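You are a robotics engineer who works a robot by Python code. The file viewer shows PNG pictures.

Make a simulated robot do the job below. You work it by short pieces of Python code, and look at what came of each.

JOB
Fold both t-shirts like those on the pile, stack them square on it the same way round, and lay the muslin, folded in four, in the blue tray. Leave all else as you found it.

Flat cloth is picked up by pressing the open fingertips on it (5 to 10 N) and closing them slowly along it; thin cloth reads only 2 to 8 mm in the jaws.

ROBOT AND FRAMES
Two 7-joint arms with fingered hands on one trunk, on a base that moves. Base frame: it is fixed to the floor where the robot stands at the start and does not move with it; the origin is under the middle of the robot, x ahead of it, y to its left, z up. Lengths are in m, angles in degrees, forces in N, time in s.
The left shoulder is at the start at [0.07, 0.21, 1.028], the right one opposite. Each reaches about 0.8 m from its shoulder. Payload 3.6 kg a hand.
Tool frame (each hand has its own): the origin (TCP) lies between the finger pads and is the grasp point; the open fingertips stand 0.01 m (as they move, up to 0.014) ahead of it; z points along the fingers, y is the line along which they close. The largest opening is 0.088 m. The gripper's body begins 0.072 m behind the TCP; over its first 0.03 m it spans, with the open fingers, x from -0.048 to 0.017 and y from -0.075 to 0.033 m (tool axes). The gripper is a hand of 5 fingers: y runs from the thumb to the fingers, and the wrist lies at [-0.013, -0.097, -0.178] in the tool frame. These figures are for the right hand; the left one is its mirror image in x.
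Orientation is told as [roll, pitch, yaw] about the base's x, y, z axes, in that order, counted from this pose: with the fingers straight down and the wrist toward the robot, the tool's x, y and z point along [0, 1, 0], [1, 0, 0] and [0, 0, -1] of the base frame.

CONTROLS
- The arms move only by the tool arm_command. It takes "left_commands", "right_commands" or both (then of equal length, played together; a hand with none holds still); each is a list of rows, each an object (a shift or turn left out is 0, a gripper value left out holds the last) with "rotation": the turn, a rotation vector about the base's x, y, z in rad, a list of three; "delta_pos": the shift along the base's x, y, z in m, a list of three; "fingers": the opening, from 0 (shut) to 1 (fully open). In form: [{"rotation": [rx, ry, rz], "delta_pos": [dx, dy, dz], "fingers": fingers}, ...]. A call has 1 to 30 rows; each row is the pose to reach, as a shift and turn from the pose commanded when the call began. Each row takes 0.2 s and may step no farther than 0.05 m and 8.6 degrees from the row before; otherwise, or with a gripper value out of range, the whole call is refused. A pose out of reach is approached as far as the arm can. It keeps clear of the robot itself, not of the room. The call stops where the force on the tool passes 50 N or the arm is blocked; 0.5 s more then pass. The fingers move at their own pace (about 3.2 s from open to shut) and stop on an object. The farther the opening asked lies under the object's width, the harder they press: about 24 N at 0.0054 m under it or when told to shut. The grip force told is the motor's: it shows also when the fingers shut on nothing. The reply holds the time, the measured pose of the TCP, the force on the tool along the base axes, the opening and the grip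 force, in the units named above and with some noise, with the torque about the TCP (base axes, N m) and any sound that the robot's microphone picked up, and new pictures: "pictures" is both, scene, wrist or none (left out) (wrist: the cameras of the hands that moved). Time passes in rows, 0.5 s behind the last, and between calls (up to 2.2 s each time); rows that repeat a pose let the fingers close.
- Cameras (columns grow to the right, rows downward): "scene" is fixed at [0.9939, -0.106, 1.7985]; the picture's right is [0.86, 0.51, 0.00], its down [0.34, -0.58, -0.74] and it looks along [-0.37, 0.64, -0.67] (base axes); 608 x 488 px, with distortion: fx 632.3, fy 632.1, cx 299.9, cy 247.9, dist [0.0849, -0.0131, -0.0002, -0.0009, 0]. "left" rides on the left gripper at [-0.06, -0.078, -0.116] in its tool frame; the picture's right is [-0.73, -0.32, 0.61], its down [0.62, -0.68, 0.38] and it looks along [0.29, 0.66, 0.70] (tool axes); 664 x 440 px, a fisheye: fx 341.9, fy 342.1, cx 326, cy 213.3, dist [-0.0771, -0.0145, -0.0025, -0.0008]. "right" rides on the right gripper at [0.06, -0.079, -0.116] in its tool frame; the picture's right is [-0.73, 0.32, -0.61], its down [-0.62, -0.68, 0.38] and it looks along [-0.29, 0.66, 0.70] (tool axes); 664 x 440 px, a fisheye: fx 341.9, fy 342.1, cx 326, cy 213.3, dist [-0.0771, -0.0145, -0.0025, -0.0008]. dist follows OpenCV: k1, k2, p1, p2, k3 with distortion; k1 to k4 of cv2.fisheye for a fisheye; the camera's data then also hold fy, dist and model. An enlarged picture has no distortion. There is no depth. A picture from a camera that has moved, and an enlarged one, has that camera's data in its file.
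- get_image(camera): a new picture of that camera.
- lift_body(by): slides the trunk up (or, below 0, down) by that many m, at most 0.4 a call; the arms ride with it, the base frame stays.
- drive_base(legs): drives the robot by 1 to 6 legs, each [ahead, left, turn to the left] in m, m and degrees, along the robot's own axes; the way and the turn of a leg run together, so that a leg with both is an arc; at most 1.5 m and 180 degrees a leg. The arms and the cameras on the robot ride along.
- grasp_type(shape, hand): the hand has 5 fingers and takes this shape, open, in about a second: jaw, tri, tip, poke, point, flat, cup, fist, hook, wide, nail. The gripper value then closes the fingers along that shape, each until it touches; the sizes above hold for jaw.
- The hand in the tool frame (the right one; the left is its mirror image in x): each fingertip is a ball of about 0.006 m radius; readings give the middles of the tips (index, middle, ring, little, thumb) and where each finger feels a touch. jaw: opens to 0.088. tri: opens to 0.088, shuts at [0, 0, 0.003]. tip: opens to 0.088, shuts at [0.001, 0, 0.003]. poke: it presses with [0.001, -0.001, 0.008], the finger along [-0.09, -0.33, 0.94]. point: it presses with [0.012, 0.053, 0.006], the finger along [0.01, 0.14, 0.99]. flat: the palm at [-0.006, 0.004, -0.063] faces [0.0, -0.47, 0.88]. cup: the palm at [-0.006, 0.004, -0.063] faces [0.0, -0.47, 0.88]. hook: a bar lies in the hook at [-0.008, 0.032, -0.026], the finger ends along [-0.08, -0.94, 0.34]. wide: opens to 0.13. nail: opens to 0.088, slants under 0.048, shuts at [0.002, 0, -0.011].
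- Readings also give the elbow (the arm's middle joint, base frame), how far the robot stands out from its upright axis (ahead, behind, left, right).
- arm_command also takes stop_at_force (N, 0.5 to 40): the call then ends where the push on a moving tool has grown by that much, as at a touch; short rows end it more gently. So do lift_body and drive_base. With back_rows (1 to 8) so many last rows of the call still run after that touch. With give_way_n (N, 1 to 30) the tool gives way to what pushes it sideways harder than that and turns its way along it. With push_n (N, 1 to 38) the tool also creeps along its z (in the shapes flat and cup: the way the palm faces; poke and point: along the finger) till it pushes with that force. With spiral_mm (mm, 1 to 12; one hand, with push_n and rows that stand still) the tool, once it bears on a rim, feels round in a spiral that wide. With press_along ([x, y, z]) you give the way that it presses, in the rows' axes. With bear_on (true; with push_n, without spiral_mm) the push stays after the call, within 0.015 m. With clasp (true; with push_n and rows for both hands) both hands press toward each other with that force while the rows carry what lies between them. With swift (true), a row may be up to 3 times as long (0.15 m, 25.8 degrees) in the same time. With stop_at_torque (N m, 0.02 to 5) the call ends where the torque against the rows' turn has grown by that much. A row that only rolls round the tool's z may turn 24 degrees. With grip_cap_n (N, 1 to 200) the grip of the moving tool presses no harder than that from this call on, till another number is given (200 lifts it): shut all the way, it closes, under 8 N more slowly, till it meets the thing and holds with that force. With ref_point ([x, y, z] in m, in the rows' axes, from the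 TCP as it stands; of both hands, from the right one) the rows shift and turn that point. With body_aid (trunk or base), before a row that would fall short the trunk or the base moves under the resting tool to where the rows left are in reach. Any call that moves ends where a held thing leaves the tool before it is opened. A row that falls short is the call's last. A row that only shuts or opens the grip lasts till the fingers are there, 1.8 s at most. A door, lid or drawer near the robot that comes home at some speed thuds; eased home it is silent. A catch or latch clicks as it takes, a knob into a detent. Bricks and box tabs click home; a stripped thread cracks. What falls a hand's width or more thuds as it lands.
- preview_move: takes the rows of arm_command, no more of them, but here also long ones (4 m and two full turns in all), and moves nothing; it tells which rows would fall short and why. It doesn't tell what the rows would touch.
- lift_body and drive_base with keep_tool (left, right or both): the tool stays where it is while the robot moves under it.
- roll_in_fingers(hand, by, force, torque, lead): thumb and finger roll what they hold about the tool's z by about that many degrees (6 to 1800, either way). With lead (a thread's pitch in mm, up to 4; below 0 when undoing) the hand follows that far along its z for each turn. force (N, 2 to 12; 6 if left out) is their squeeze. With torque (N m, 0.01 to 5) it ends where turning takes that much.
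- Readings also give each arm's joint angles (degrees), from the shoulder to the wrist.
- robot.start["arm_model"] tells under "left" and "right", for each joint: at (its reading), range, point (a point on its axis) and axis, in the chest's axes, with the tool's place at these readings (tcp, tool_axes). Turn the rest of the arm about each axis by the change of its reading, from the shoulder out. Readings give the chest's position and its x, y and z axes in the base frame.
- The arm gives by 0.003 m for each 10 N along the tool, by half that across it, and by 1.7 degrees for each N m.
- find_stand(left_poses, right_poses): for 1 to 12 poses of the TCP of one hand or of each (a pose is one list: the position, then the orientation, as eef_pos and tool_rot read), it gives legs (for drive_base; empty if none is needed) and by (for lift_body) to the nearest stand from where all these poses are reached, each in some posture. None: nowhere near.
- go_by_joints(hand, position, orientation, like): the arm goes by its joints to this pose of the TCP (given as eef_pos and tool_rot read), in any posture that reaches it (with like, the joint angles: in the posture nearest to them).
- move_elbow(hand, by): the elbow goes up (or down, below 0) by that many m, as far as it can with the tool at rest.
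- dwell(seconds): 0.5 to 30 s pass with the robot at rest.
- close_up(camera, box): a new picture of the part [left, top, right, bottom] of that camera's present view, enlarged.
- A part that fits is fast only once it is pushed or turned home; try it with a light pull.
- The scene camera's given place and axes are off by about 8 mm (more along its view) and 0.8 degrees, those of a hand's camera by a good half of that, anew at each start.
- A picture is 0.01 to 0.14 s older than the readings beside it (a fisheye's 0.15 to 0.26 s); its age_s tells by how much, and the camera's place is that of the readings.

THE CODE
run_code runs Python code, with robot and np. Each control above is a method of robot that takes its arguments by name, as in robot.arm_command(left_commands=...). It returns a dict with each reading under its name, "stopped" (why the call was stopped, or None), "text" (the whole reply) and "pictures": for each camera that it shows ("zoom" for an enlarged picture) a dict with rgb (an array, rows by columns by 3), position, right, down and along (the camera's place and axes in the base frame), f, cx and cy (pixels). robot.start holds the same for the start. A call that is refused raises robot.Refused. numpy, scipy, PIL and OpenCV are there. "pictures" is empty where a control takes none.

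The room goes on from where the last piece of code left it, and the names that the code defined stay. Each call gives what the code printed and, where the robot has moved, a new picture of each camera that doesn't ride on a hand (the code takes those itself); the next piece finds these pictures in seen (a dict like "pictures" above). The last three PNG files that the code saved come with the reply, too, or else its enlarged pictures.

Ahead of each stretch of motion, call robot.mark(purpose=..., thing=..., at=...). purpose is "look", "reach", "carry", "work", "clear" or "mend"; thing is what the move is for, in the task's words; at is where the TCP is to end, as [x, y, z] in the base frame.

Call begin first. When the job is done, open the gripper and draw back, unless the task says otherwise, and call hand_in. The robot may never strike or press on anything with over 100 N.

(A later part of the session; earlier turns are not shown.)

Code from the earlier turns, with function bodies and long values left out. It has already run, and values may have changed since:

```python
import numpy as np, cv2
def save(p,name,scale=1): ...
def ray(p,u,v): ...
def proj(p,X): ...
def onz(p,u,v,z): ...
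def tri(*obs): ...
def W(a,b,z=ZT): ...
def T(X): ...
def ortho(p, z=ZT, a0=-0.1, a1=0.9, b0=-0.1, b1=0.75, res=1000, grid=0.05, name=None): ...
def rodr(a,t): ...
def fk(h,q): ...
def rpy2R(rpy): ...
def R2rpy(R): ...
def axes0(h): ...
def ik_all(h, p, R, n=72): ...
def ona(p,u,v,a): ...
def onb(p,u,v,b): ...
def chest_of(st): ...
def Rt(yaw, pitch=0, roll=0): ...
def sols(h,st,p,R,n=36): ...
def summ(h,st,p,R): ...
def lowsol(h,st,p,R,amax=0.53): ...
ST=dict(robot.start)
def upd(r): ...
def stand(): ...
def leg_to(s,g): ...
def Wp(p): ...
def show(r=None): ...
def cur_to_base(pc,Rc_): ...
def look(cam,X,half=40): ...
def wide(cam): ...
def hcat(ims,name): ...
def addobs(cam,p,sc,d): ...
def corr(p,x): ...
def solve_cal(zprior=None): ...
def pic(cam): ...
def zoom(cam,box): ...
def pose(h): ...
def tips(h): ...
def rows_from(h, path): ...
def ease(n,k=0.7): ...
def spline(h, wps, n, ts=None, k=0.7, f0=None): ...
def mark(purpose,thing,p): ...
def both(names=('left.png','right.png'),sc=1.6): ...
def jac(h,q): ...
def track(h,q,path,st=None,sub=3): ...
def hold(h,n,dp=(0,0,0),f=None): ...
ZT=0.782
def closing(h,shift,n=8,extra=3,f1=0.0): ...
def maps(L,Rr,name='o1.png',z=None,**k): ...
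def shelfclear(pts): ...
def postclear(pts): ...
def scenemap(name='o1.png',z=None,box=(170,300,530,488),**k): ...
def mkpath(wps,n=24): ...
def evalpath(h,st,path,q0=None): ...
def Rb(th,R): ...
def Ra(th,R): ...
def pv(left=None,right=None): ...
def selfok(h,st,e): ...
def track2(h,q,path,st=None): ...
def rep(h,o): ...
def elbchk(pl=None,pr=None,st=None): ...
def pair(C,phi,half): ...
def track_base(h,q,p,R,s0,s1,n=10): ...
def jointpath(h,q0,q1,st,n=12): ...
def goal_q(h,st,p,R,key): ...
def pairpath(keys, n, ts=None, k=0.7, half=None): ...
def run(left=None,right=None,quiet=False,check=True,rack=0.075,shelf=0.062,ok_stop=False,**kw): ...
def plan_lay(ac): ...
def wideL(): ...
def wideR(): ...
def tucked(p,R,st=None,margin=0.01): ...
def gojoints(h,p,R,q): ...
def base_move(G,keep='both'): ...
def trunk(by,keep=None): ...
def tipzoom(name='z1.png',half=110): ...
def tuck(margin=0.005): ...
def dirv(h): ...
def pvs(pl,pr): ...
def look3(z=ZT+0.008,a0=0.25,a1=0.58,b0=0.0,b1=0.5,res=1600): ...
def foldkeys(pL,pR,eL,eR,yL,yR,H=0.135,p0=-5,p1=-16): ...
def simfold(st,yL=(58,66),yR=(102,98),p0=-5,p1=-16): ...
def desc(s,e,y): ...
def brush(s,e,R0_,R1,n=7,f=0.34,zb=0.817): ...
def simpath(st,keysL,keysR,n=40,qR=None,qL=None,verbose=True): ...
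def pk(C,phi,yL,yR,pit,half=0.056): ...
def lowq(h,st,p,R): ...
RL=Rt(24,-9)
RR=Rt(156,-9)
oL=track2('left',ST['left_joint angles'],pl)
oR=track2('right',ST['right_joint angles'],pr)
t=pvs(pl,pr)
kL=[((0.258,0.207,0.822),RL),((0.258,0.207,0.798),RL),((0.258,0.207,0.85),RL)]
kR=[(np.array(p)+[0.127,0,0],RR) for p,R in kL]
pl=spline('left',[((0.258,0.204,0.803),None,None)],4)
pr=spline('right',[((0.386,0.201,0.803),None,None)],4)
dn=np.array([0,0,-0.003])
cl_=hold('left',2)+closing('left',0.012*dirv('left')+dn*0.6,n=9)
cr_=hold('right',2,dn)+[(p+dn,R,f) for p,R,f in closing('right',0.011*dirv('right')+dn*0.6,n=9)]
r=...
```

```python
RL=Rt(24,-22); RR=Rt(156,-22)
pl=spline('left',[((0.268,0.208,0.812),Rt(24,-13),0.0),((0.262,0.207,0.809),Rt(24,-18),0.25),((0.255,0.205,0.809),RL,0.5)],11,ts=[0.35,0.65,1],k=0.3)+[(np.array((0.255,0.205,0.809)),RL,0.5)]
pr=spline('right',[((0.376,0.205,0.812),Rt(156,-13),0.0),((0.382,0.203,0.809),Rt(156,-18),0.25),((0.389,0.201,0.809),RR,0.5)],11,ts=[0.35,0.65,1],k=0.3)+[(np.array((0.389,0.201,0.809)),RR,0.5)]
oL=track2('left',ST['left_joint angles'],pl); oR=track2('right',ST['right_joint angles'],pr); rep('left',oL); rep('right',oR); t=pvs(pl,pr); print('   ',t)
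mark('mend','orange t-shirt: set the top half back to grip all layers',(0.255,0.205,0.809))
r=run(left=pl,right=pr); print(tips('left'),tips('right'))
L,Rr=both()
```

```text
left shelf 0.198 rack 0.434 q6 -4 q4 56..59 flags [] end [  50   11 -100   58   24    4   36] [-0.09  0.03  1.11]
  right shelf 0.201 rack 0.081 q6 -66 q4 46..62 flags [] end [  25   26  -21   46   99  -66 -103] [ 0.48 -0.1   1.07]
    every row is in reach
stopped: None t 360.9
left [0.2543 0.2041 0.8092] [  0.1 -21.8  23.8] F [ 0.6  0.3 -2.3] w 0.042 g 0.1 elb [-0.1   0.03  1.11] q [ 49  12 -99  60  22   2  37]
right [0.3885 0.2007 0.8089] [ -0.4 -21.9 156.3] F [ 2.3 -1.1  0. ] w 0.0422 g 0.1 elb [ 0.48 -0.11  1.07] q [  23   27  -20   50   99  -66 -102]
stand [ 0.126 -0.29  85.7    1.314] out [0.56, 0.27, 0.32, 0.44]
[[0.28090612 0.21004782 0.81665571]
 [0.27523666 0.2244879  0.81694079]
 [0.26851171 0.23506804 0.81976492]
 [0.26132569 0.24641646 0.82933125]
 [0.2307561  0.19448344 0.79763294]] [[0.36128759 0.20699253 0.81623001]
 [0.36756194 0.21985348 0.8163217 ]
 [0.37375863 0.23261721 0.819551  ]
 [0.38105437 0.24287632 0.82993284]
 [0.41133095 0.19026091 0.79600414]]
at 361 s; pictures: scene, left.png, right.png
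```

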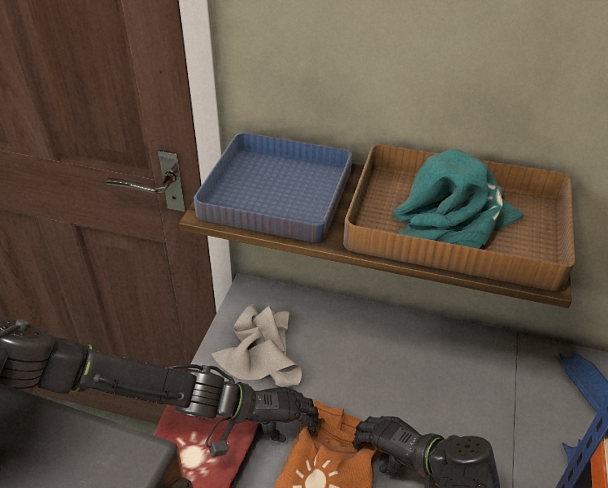

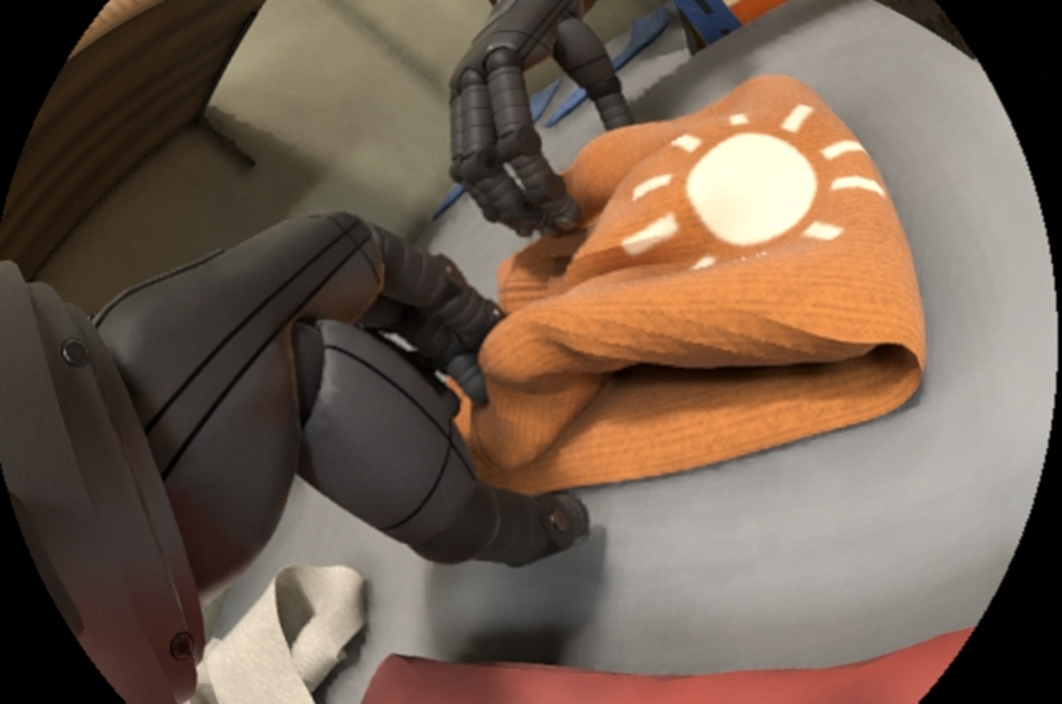

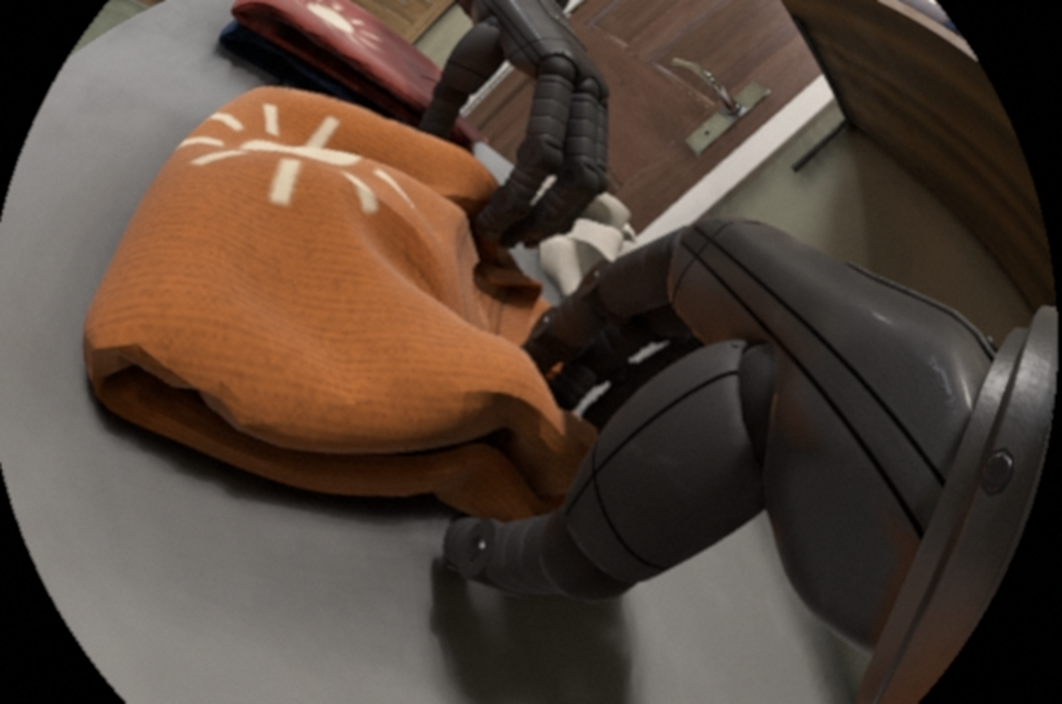

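```python
mark('work','orange t-shirt: pinch both side edges of the packet',(0.269,0.21,0.796))
pl=spline('left',[((0.2555,0.205,0.801),None,None)],2); pr=spline('right',[((0.387,0.201,0.802),None,None)],2)
pl+= [pl[-1]]*3; pr+=[pr[-1]]*3
r=run(left=pl,right=pr,push_n=4,press_along=[0,0,-1],quiet=True,check=False); print(pose('left')[0],pose('right')[0],r['left_force'],r['right_force'])
dn=np.array([0,0,-0.0035])
r=run(left=closing('left',0.012*dirv('left')+dn,n=5,extra=1,f1=0.3),right=closing('right',0.012*dirv('right')+dn,n=5,extra=1,f1=0.3),push_n=4,press_along=[0,0,-1],check=False,ok_stop=True)
print(tips('left'),tips('right'))
zl,zr=tipzoom('z1.png')
```

```text
[0.255  0.205  0.8006] [0.3875 0.2015 0.8013] [-1.4, 0.7, 6.0] [3.4, -0.4, 6.8]
stopped: None t 364.4
left [0.2666 0.2089 0.7972] [ -0.  -21.7  23.8] F [-1.6 -0.9  9. ] w 0.0247 g 0.1 elb [-0.07  0.03  1.11] q [  49    7 -102   51   22    6   38]
right [0.3761 0.2054 0.7982] [ -0.5 -21.7 156.3] F [ 2.6 -2.2  4.3] w 0.0262 g 0.1 elb [ 0.47 -0.1   1.07] q [  25   24  -21   45   98  -65 -104]
stand [ 0.126 -0.291 85.7    1.314] out [0.56, 0.27, 0.29, 0.42]
[[0.28631057 0.21212868 0.80080541]
 [0.28018852 0.22527622 0.80154871]
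 [0.27393835 0.23683714 0.804466  ]
 [0.26698989 0.24830867 0.81421808]
 [0.25264031 0.20241516 0.78935374]] [[0.35681224 0.20854802 0.80202653]
 [0.36311815 0.22095484 0.80238193]
 [0.36873292 0.23364599 0.80518712]
 [0.37628571 0.24464668 0.81551138]
 [0.39117178 0.19958271 0.78790969]]
at 365 s; pictures: scene, z1.png
```

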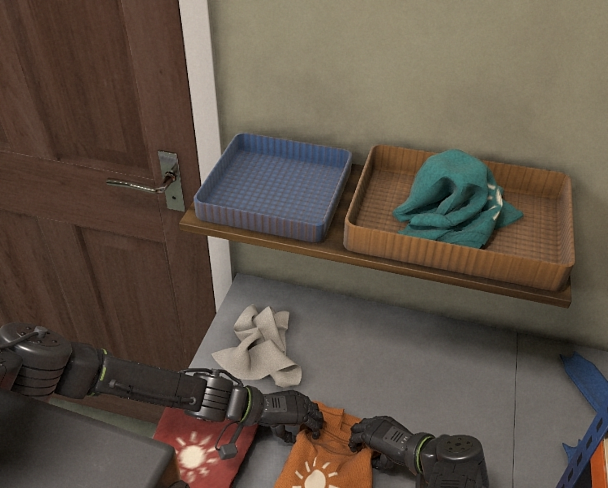

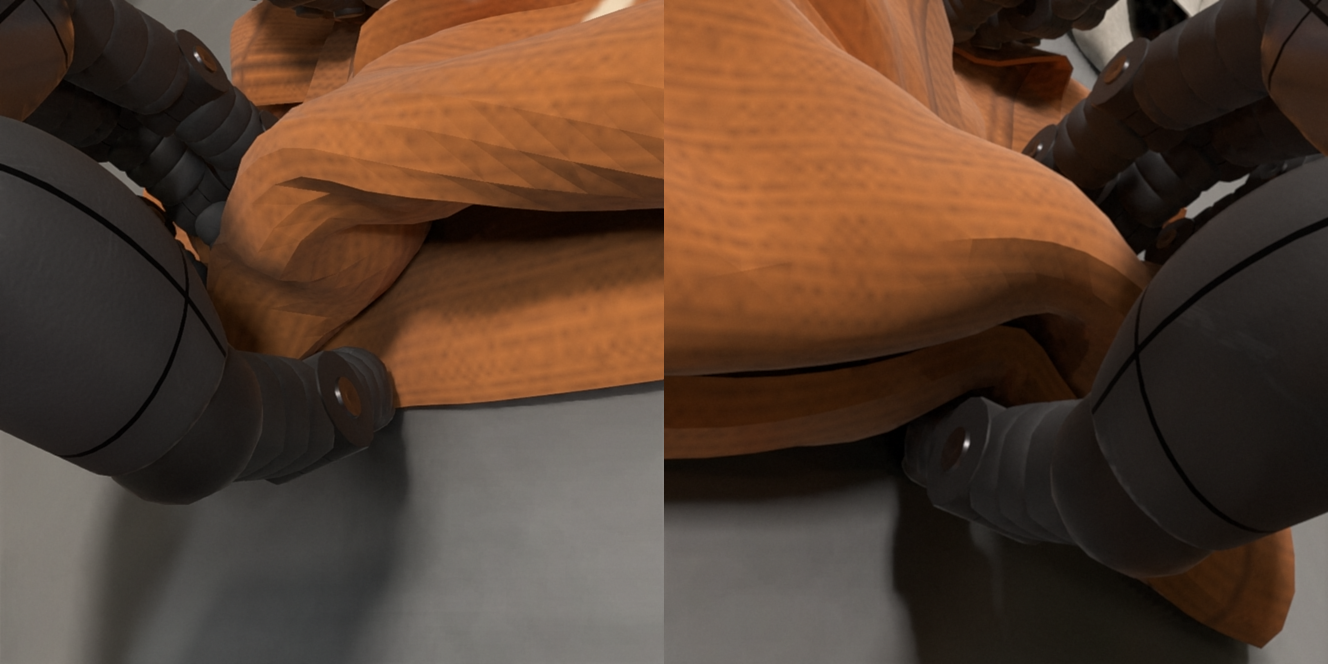

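```python
dn=np.array([0,0,-0.003])
r=run(left=closing('left',0.004*dirv('left')+dn,n=6),right=closing('right',0.002*dirv('right')+dn,n=6),push_n=5,press_along=[0,0,-1],check=False,ok_stop=True)
print(tips('left'),tips('right'))
zl,zr=tipzoom('z1.png')
```

```text
stopped: None t 369.4
left [0.2698 0.2108 0.7916] [  0.1 -22.   23.7] F [-1.   0.1  5.1] w 0.0071 g 23.8 elb [-0.06  0.02  1.1 ] q [  48    5 -102   48   22    8   38]
right [0.3737 0.2065 0.7912] [ -0.5 -21.9 156.3] F [ 1.5 -2.4  4.1] w 0.0077 g 24.0 elb [ 0.46 -0.09  1.07] q [  26   23  -20   42   98  -65 -107]
stand [ 0.126 -0.29  85.7    1.314] out [0.56, 0.27, 0.28, 0.42]
[[0.28082444 0.21509829 0.79357141]
 [0.27526777 0.22336266 0.79233701]
 [0.26515554 0.23399016 0.79293631]
 [0.25796208 0.24522782 0.80366519]
 [0.2674552  0.21097183 0.79087036]] [[0.36238648 0.21172091 0.79211453]
 [0.36737628 0.22000483 0.79278437]
 [0.3778768  0.22999858 0.79410879]
 [0.3856719  0.23926052 0.80340787]
 [0.37531493 0.20437332 0.79003415]]
at 370 s; pictures: scene, z1.png
```

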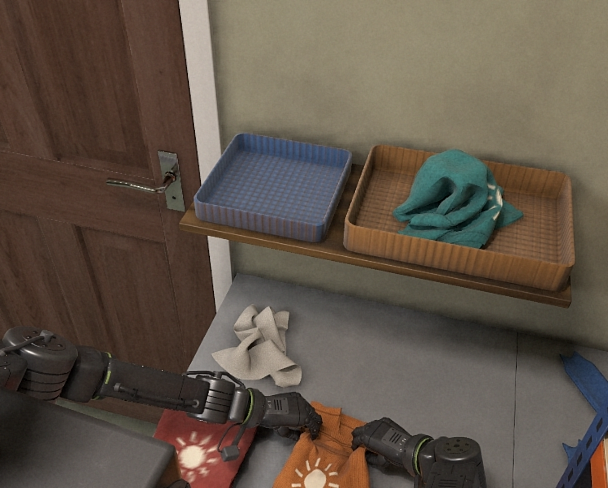

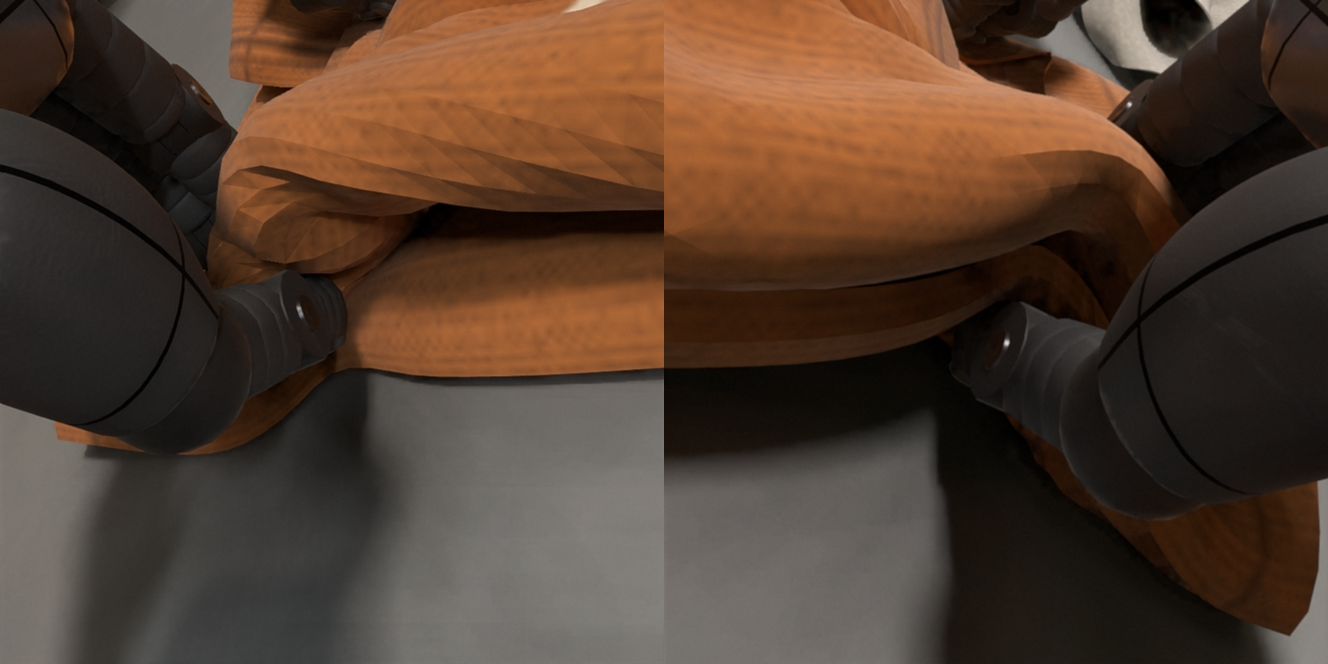

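```python
a_,b_=pose('left')[0],pose('right')[0]
mark('carry','orange t-shirt: lift the packet',np.r_[a_[:2],0.828])
r=run(left=spline('left',[(np.r_[a_[:2],0.828],None,None)],6),right=spline('right',[(np.r_[b_[:2],0.828],None,None)],6))
L,Rr=both()
```

```text
stopped: None t 371.7
left [0.2704 0.2114 0.825 ] [  0.1 -21.7  23.8] F [ 0.6  0.  -2.2] w 0.007 g 23.6 elb [-0.09  0.03  1.12] q [  52   10 -100   60   22    0   39]
right [0.3747 0.2067 0.8266] [ -0.5 -21.8 156.3] F [ 0.9 -0.7 -0.9] w 0.0056 g 23.8 elb [ 0.48 -0.12  1.07] q [ 21  28 -20  56  97 -64 -96]
stand [ 0.126 -0.29  85.7    1.314] out [0.56, 0.27, 0.31, 0.42]
at 372 s; pictures: scene, left.png, right.png
```

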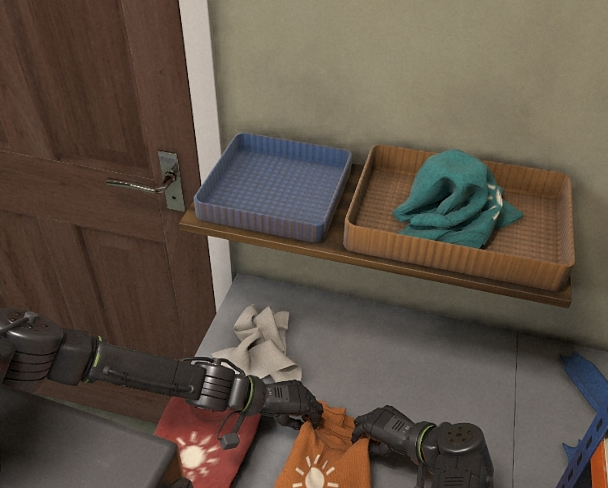

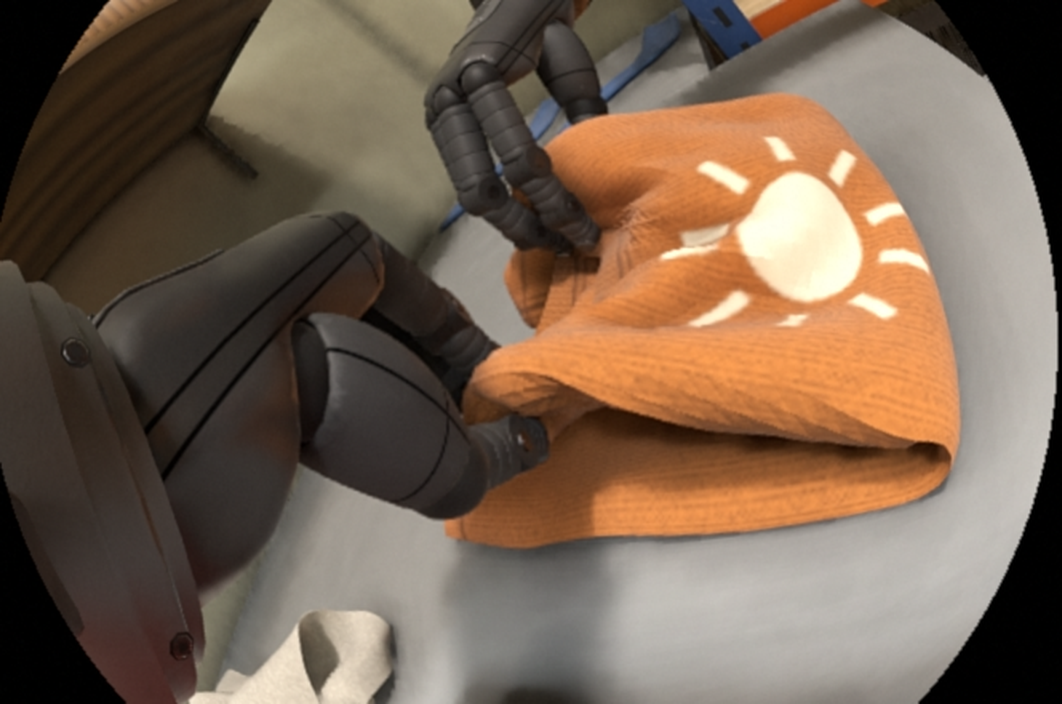

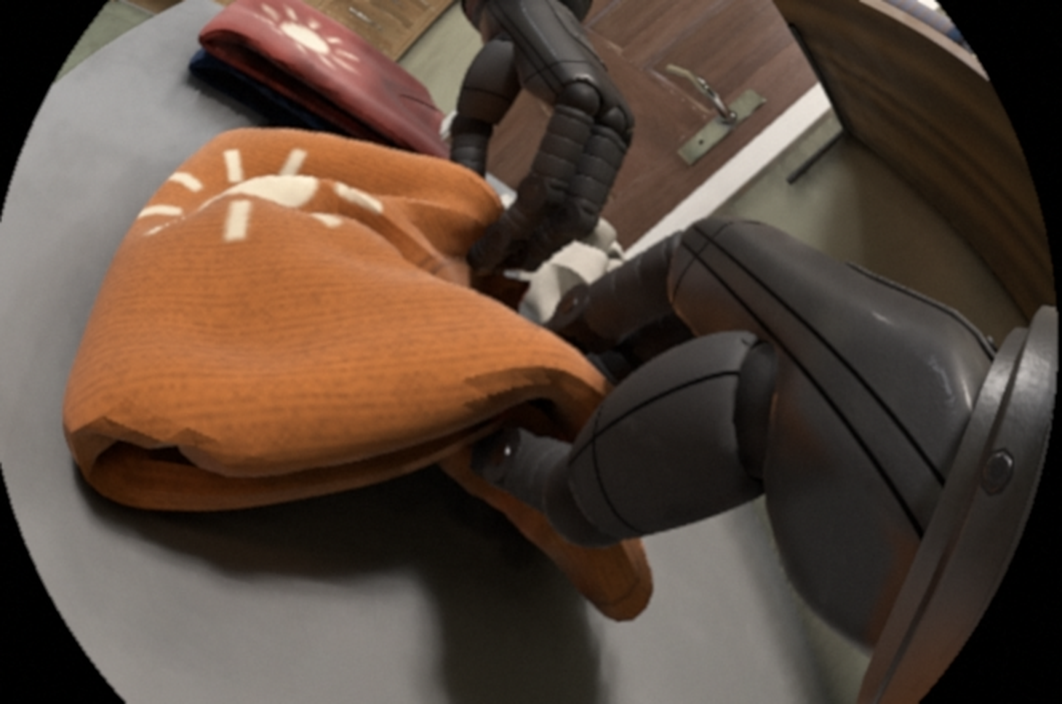

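```python
a_,b_=pose('left')[0],pose('right')[0]
pl=spline('left',[((a_[0],0.198,0.872),Rt(24,-16),None)],7); pr=spline('right',[((b_[0]+0.006,0.192,0.885),Rt(156,-14),None)],7)
oL=track2('left',ST['left_joint angles'],pl); oR=track2('right',ST['right_joint angles'],pr); rep('left',oL); rep('right',oR)
mark('mend','orange t-shirt: raise the open end to free the left edge',pl[-1][0])
r=run(left=pl,right=pr)
L,Rr=both(); zs=zoom('scene',[250,368,400,488]); save(zs,'z1.png',1.3)
```

```text
left shelf 0.199 rack 0.443 q6 -12 q4 60..74 flags [] end [  62   13 -107   74   29  -12   43] [-0.1   0.06  1.16]
  right shelf 0.194 rack 0.097 q6 -65 q4 56..77 flags [] end [ 20  36 -24  77  89 -64 -74] [ 0.52 -0.14  1.08]
stopped: None t 373.8
left [0.2708 0.1982 0.8723] [ -0.1 -16.3  24.2] F [ 0.7  0.1 -1.3] w 0.0068 g 23.6 elb [-0.11  0.06  1.16] q [  60   14 -104   76   28  -14   42]
right [0.3802 0.192  0.8849] [  0.3 -14.2 155.9] F [ 0.4 -0.5 -0.3] w 0.0054 g 24.0 elb [ 0.52 -0.14  1.08] q [ 18  37 -23  79  89 -63 -74]
stand [ 0.126 -0.29  85.7    1.314] out [0.55, 0.27, 0.33, 0.46]
at 375 s; pictures: scene, left.png, right.png, z1.png
```

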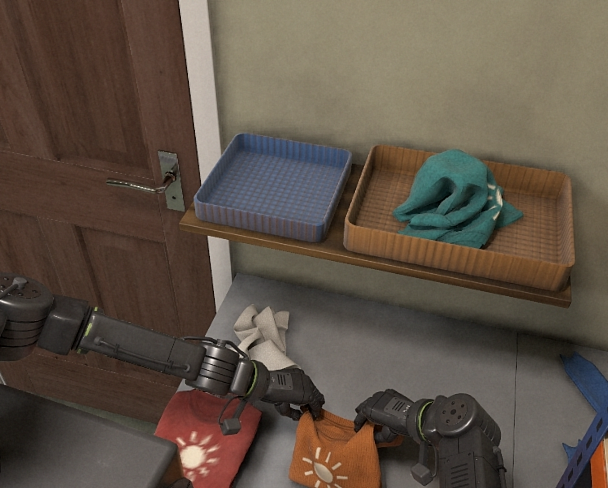

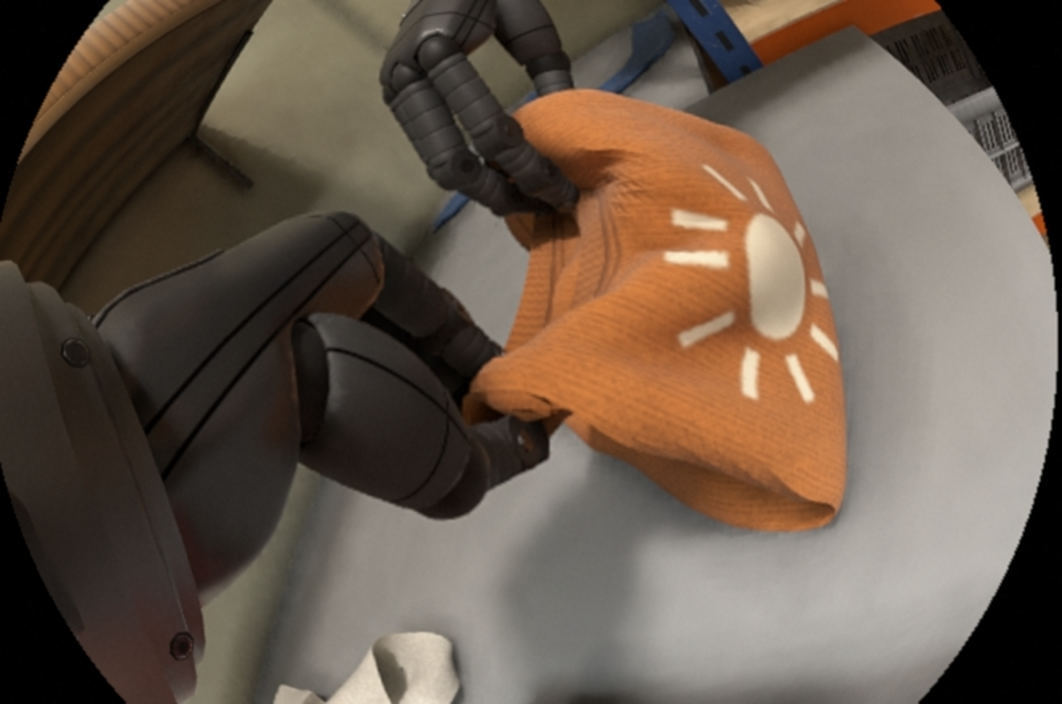

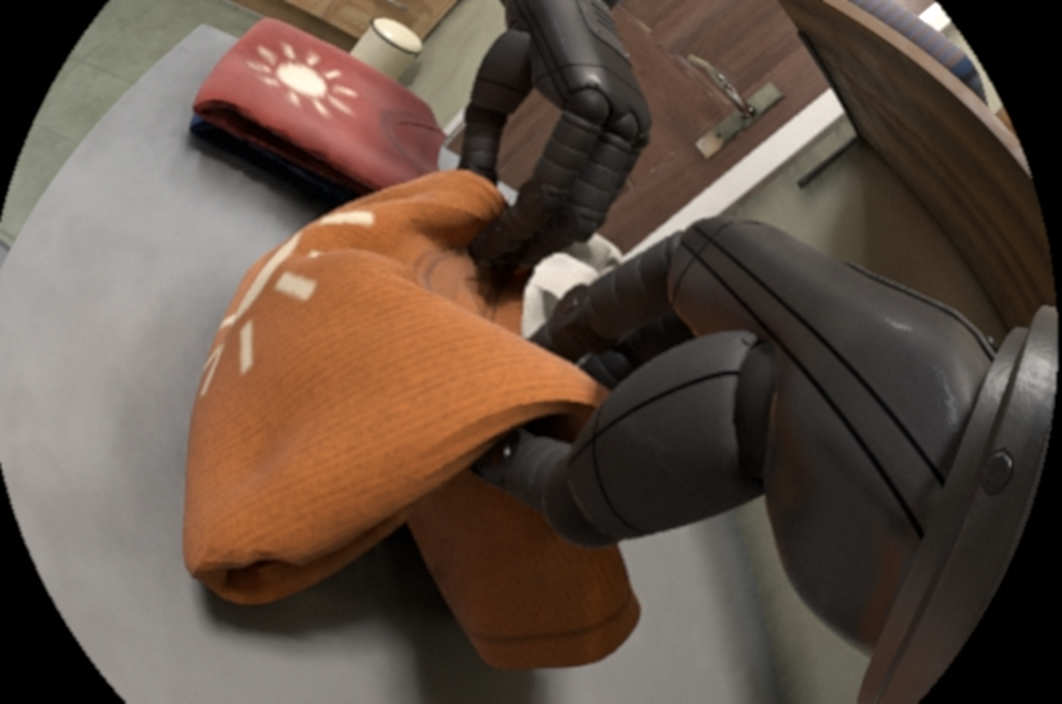

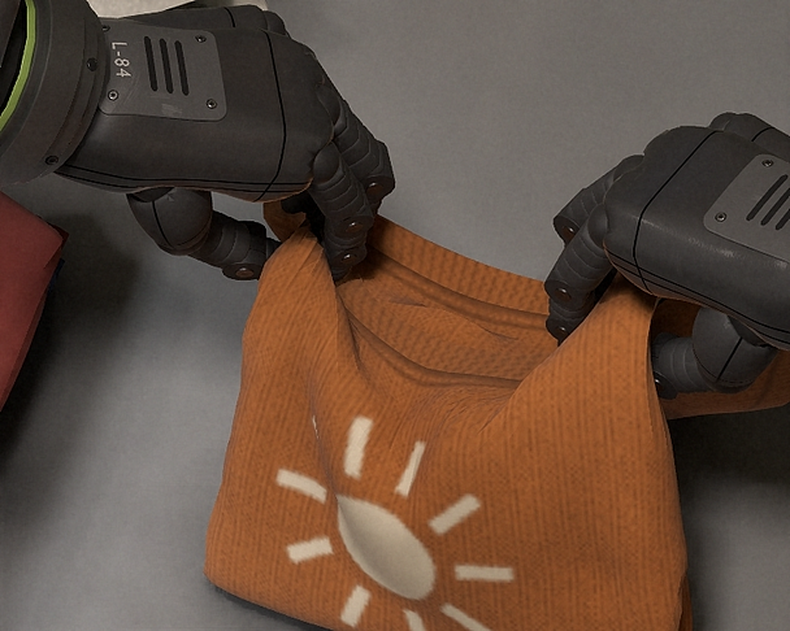

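```python
z1=zoom('right',[200,240,440,440]); save(z1,'z1.png',1.3)
z2=zoom('left',[280,180,480,380]); save(z2,'z2.png',1.3)
zs=zoom('scene',[330,388,450,488]); save(zs,'z3.png',1.3)
for (u,v) in [(485,662),(600,660),(640,610),(410,525)]:
    print([np.round(T(onz(Rr,u/1.6,v/1.6,z)),3) for z in (0.785,0.80,0.82,0.84)])
```

```text
[array([0.427, 0.253, 0.785]), array([0.428, 0.241, 0.8  ]), array([0.43 , 0.225, 0.82 ]), array([0.433, 0.208, 0.84 ])]
[array([0.432, 0.331, 0.785]), array([0.433, 0.313, 0.8  ]), array([0.434, 0.288, 0.82 ]), array([0.436, 0.264, 0.84 ])]
[array([0.403, 0.378, 0.785]), array([0.406, 0.356, 0.8  ]), array([0.411, 0.327, 0.82 ]), array([0.416, 0.297, 0.84 ])]
[array([0.363, 0.221, 0.785]), array([0.37 , 0.212, 0.8  ]), array([0.379, 0.199, 0.82 ]), array([0.387, 0.186, 0.84 ])]
at 378 s; pictures: z1.png, z2.png, z3.png
```

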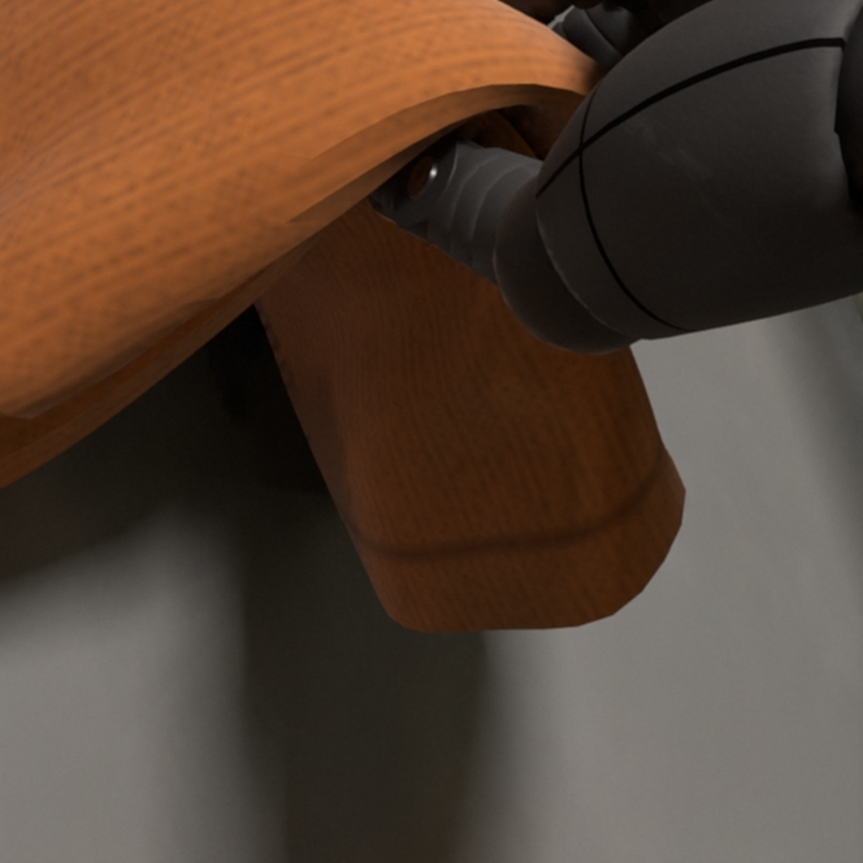

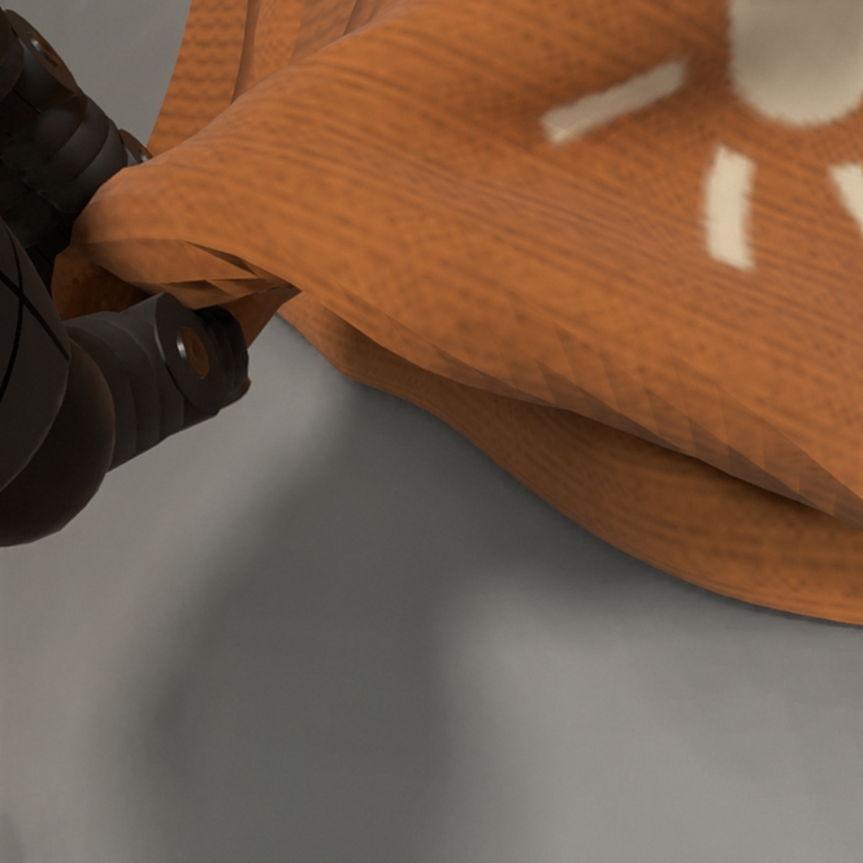

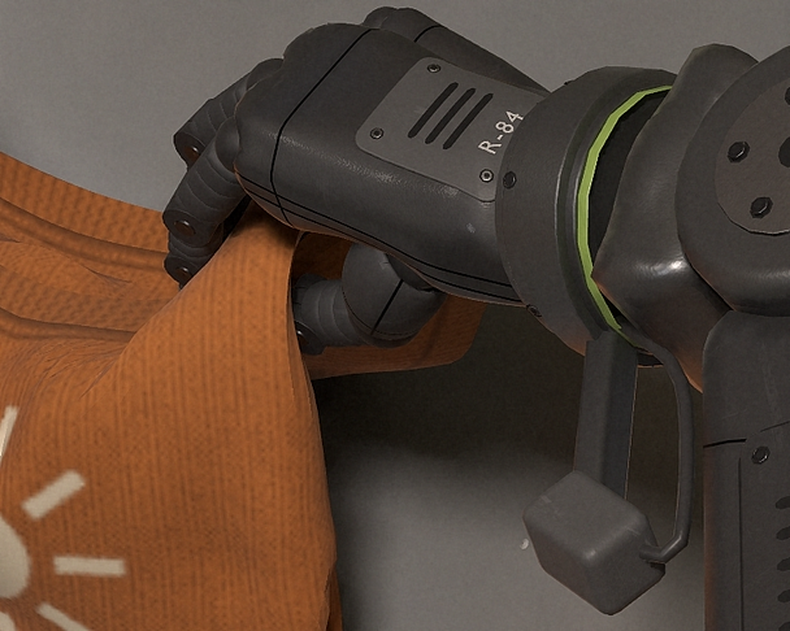

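```python
a_,b_=pose('left')[0],pose('right')[0]
pl=spline('left',[((a_[0]+0.018,0.172,0.866),Rt(22,-16),None),((a_[0]+0.030,0.158,0.846),Rt(22,-16),None)],9)
pr=spline('right',[((b_[0]+0.016,0.160,0.872),Rt(150,-11),None),((b_[0]+0.026,0.146,0.846),Rt(148,-10),None)],9)
oL=track2('left',ST['left_joint angles'],pl); oR=track2('right',ST['right_joint angles'],pr); rep('left',oL); rep('right',oR)
mark('mend','orange t-shirt: lay the bottom half out flat again',pl[-1][0])
r=run(left=pl,right=pr)
L,Rr=both(); zs=zoom('scene',[260,368,420,488]); save(zs,'z1.png',1.3)
```

```text
left shelf 0.201 rack 0.413 q6 -15 q4 72..76 flags [] end [  54    9 -103   72   24  -14   41] [-0.08  0.04  1.13]
  right shelf 0.198 rack 0.084 q6 -63 q4 78..85 flags [] end [  8  40 -21  84  85 -55 -69] [ 0.54 -0.19  1.08]
stopped: None t 380.0
left [0.3006 0.1576 0.8462] [ -0.1 -15.7  22. ] F [ 0.4  0.5 -0.8] w 0.0068 g 24.1 elb [-0.09  0.04  1.13] q [  54   10 -102   74   23  -16   40]
right [0.4065 0.1459 0.8462] [ -0.2 -10.1 148.1] F [ 1.  -0.9  0.7] w 0.0053 g 23.9 elb [ 0.54 -0.2   1.08] q [  6  41 -20  86  85 -54 -69]
stand [ 0.126 -0.29  85.7    1.314] out [0.51, 0.27, 0.3, 0.48]
at 380 s; pictures: scene, left.png, right.png, z1.png
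```

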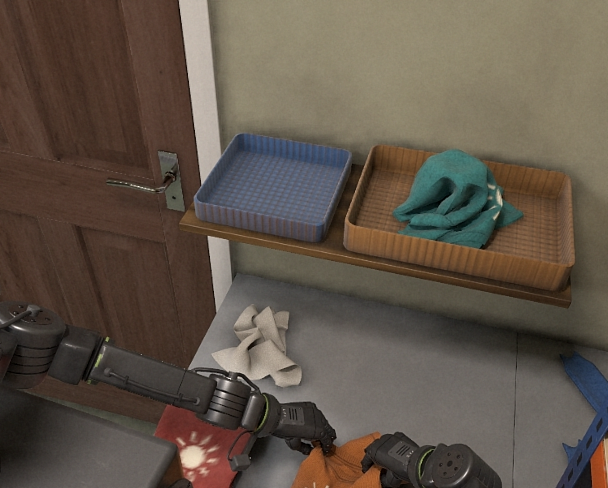

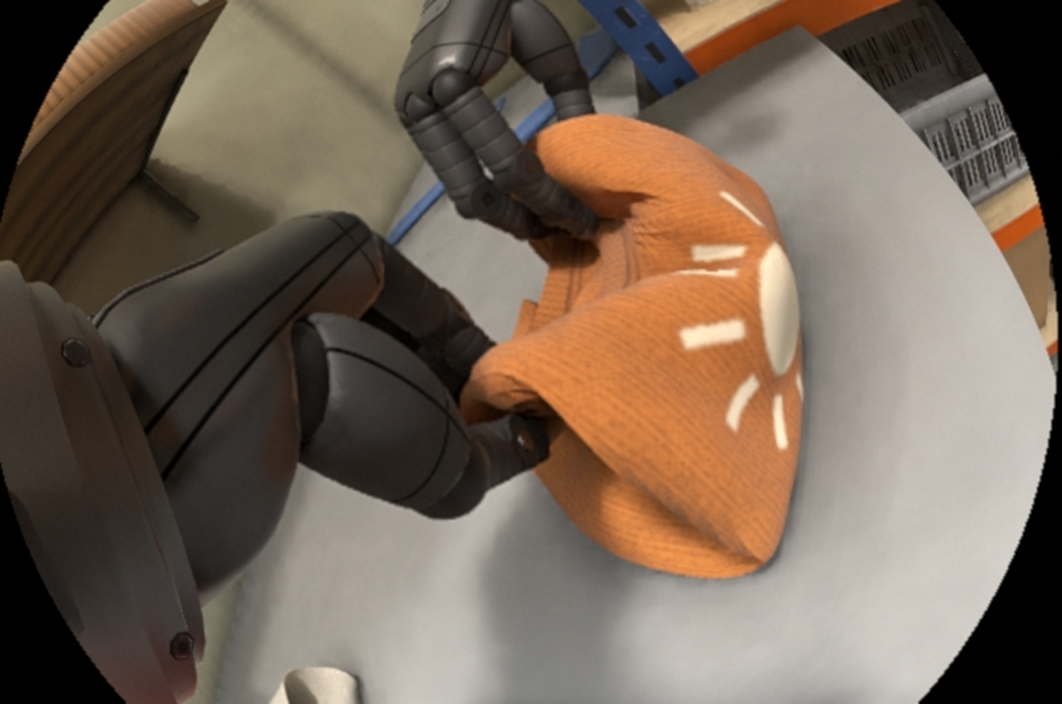

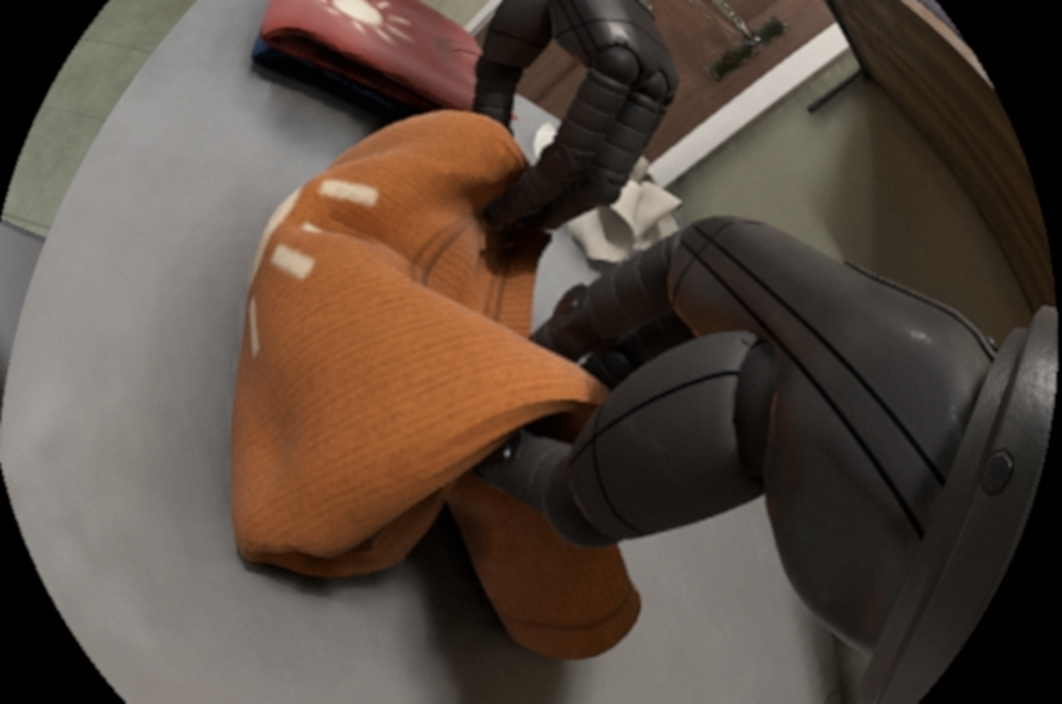

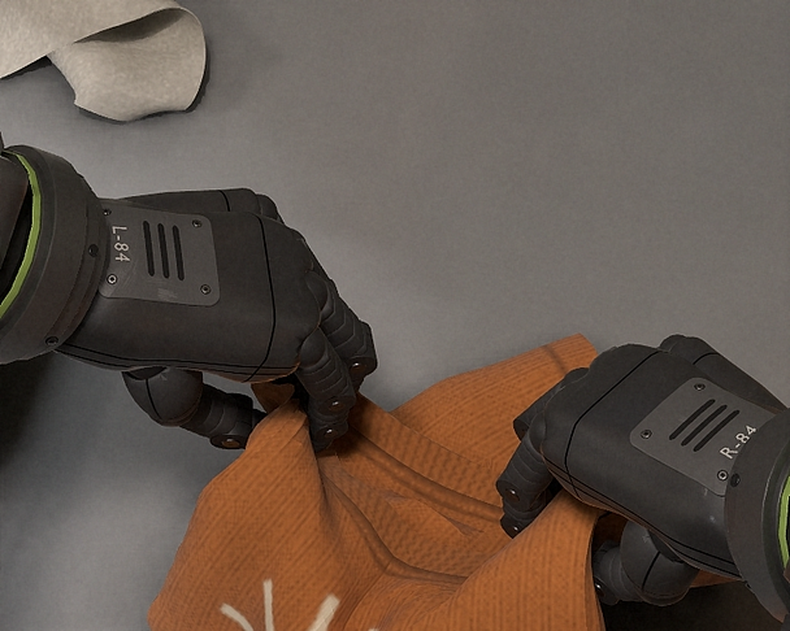

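```python
zw=zoom('left',[250,140,550,440]); zr=zoom('right',[110,140,440,440])
kk=dict(z=ZT+0.006,a0=0.2,a1=0.52,b0=0.02,b1=0.32,res=1700)
hcat([ortho(zw,**kk),ortho(zs,**kk),ortho(zr,**kk)],'o1.png')
z2=zoom('left',[290,200,490,380]); save(z2,'z2.png',1.3)
```

```text
at 380 s; pictures: o1.png, z2.png
```

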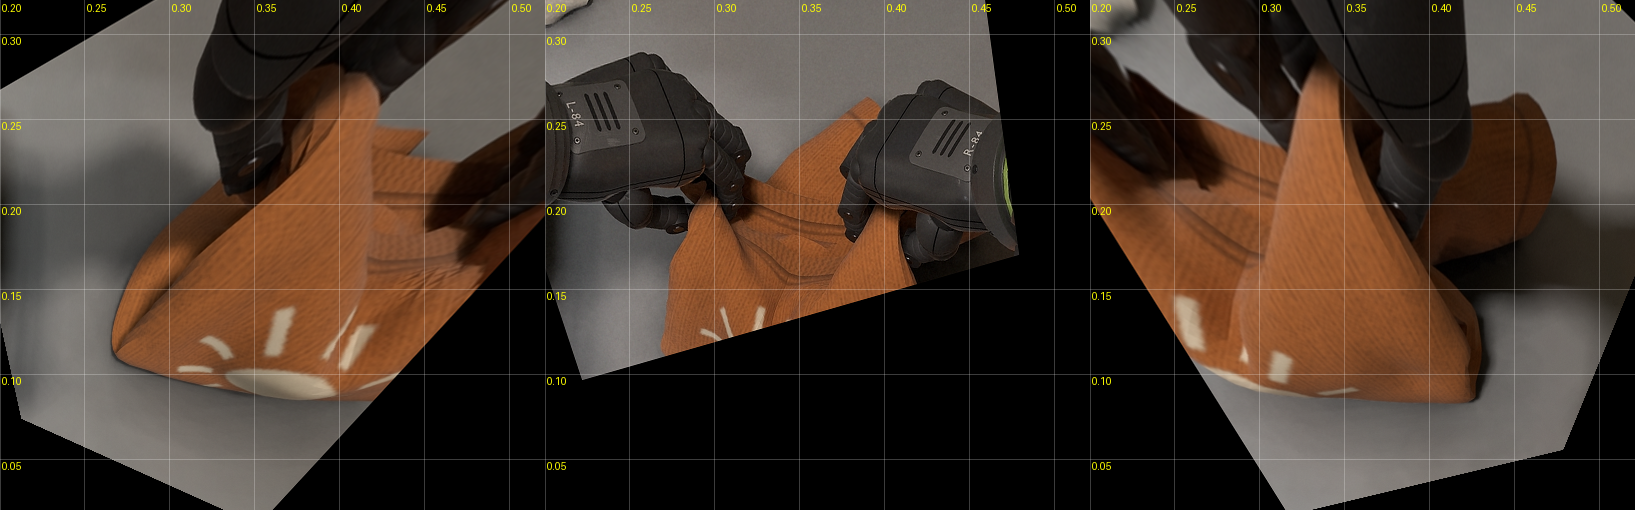

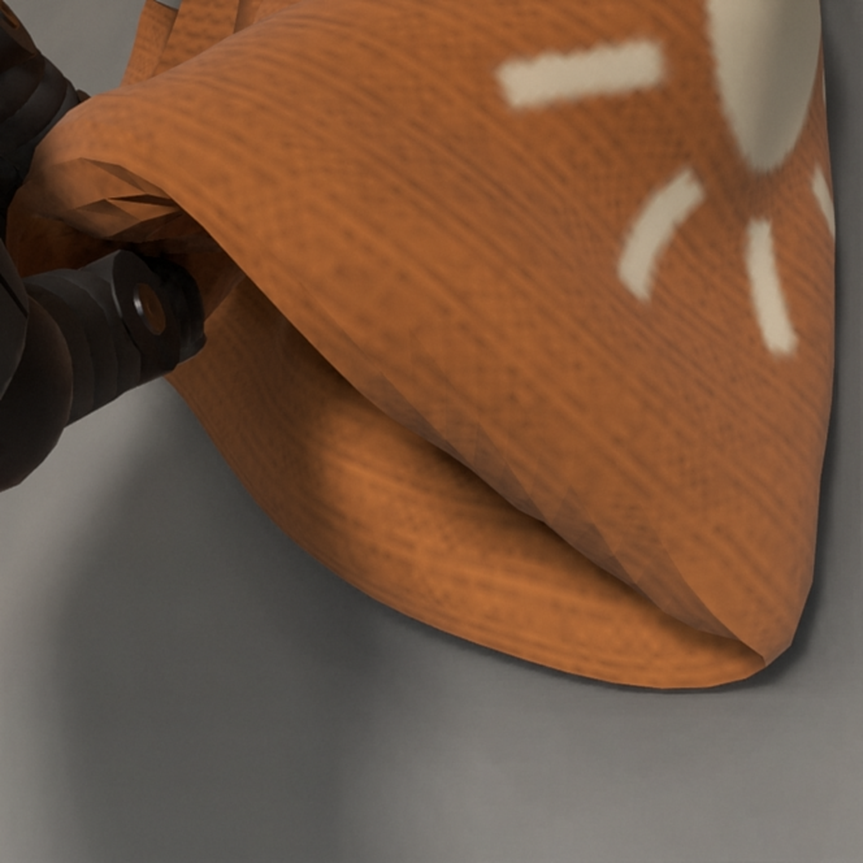

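```python
pl=spline('left',[((0.322,0.186,0.832),Rt(20,-12),None),((0.331,0.193,0.803),Rt(18,-10),None)],8)
pr=spline('right',[((0.420,0.138,0.835),Rt(142,-10),None),((0.427,0.136,0.818),Rt(138,-10),None)],8)
oL=track2('left',ST['left_joint angles'],pl); oR=track2('right',ST['right_joint angles'],pr); rep('left',oL); rep('right',oR); print(pvs(pl,pr))
mark('mend','orange t-shirt: set the left shoulder on the bottom half',pl[-1][0])
r=run(left=pl,right=pr)
L,Rr=both(); zs=zoom('scene',[280,378,430,488]); save(zs,'z1.png',1.3)
```

```text
left shelf 0.210 rack 0.374 q6 -14 q4 36..71 flags [] end [  64  -17 -146   36   46   11   60] [0.05 0.03 1.17]
  right shelf 0.261 rack 0.085 q6 -54 q4 83..85 flags [] end [  2  40 -18  83  83 -47 -66] [ 0.53 -0.22  1.07]
every row is in reach
stopped: None t 382.4
left [0.3318 0.1937 0.803 ] [  0.1 -10.1  18. ] F [ 1.  -0.7 -0.5] w 0.0068 g 23.8 elb [0.04 0.04 1.17] q [  65  -15 -144   40   51    9   53]
right [0.4268 0.1363 0.818 ] [  0.  -10.  137.9] F [-0.3  0.4  0.6] w 0.0051 g 23.8 elb [ 0.54 -0.22  1.08] q [  1  41 -18  84  84 -45 -65]
stand [ 0.126 -0.29  85.7    1.314] out [0.55, 0.27, 0.27, 0.48]
at 384 s; pictures: scene, left.png, right.png, z1.png
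```

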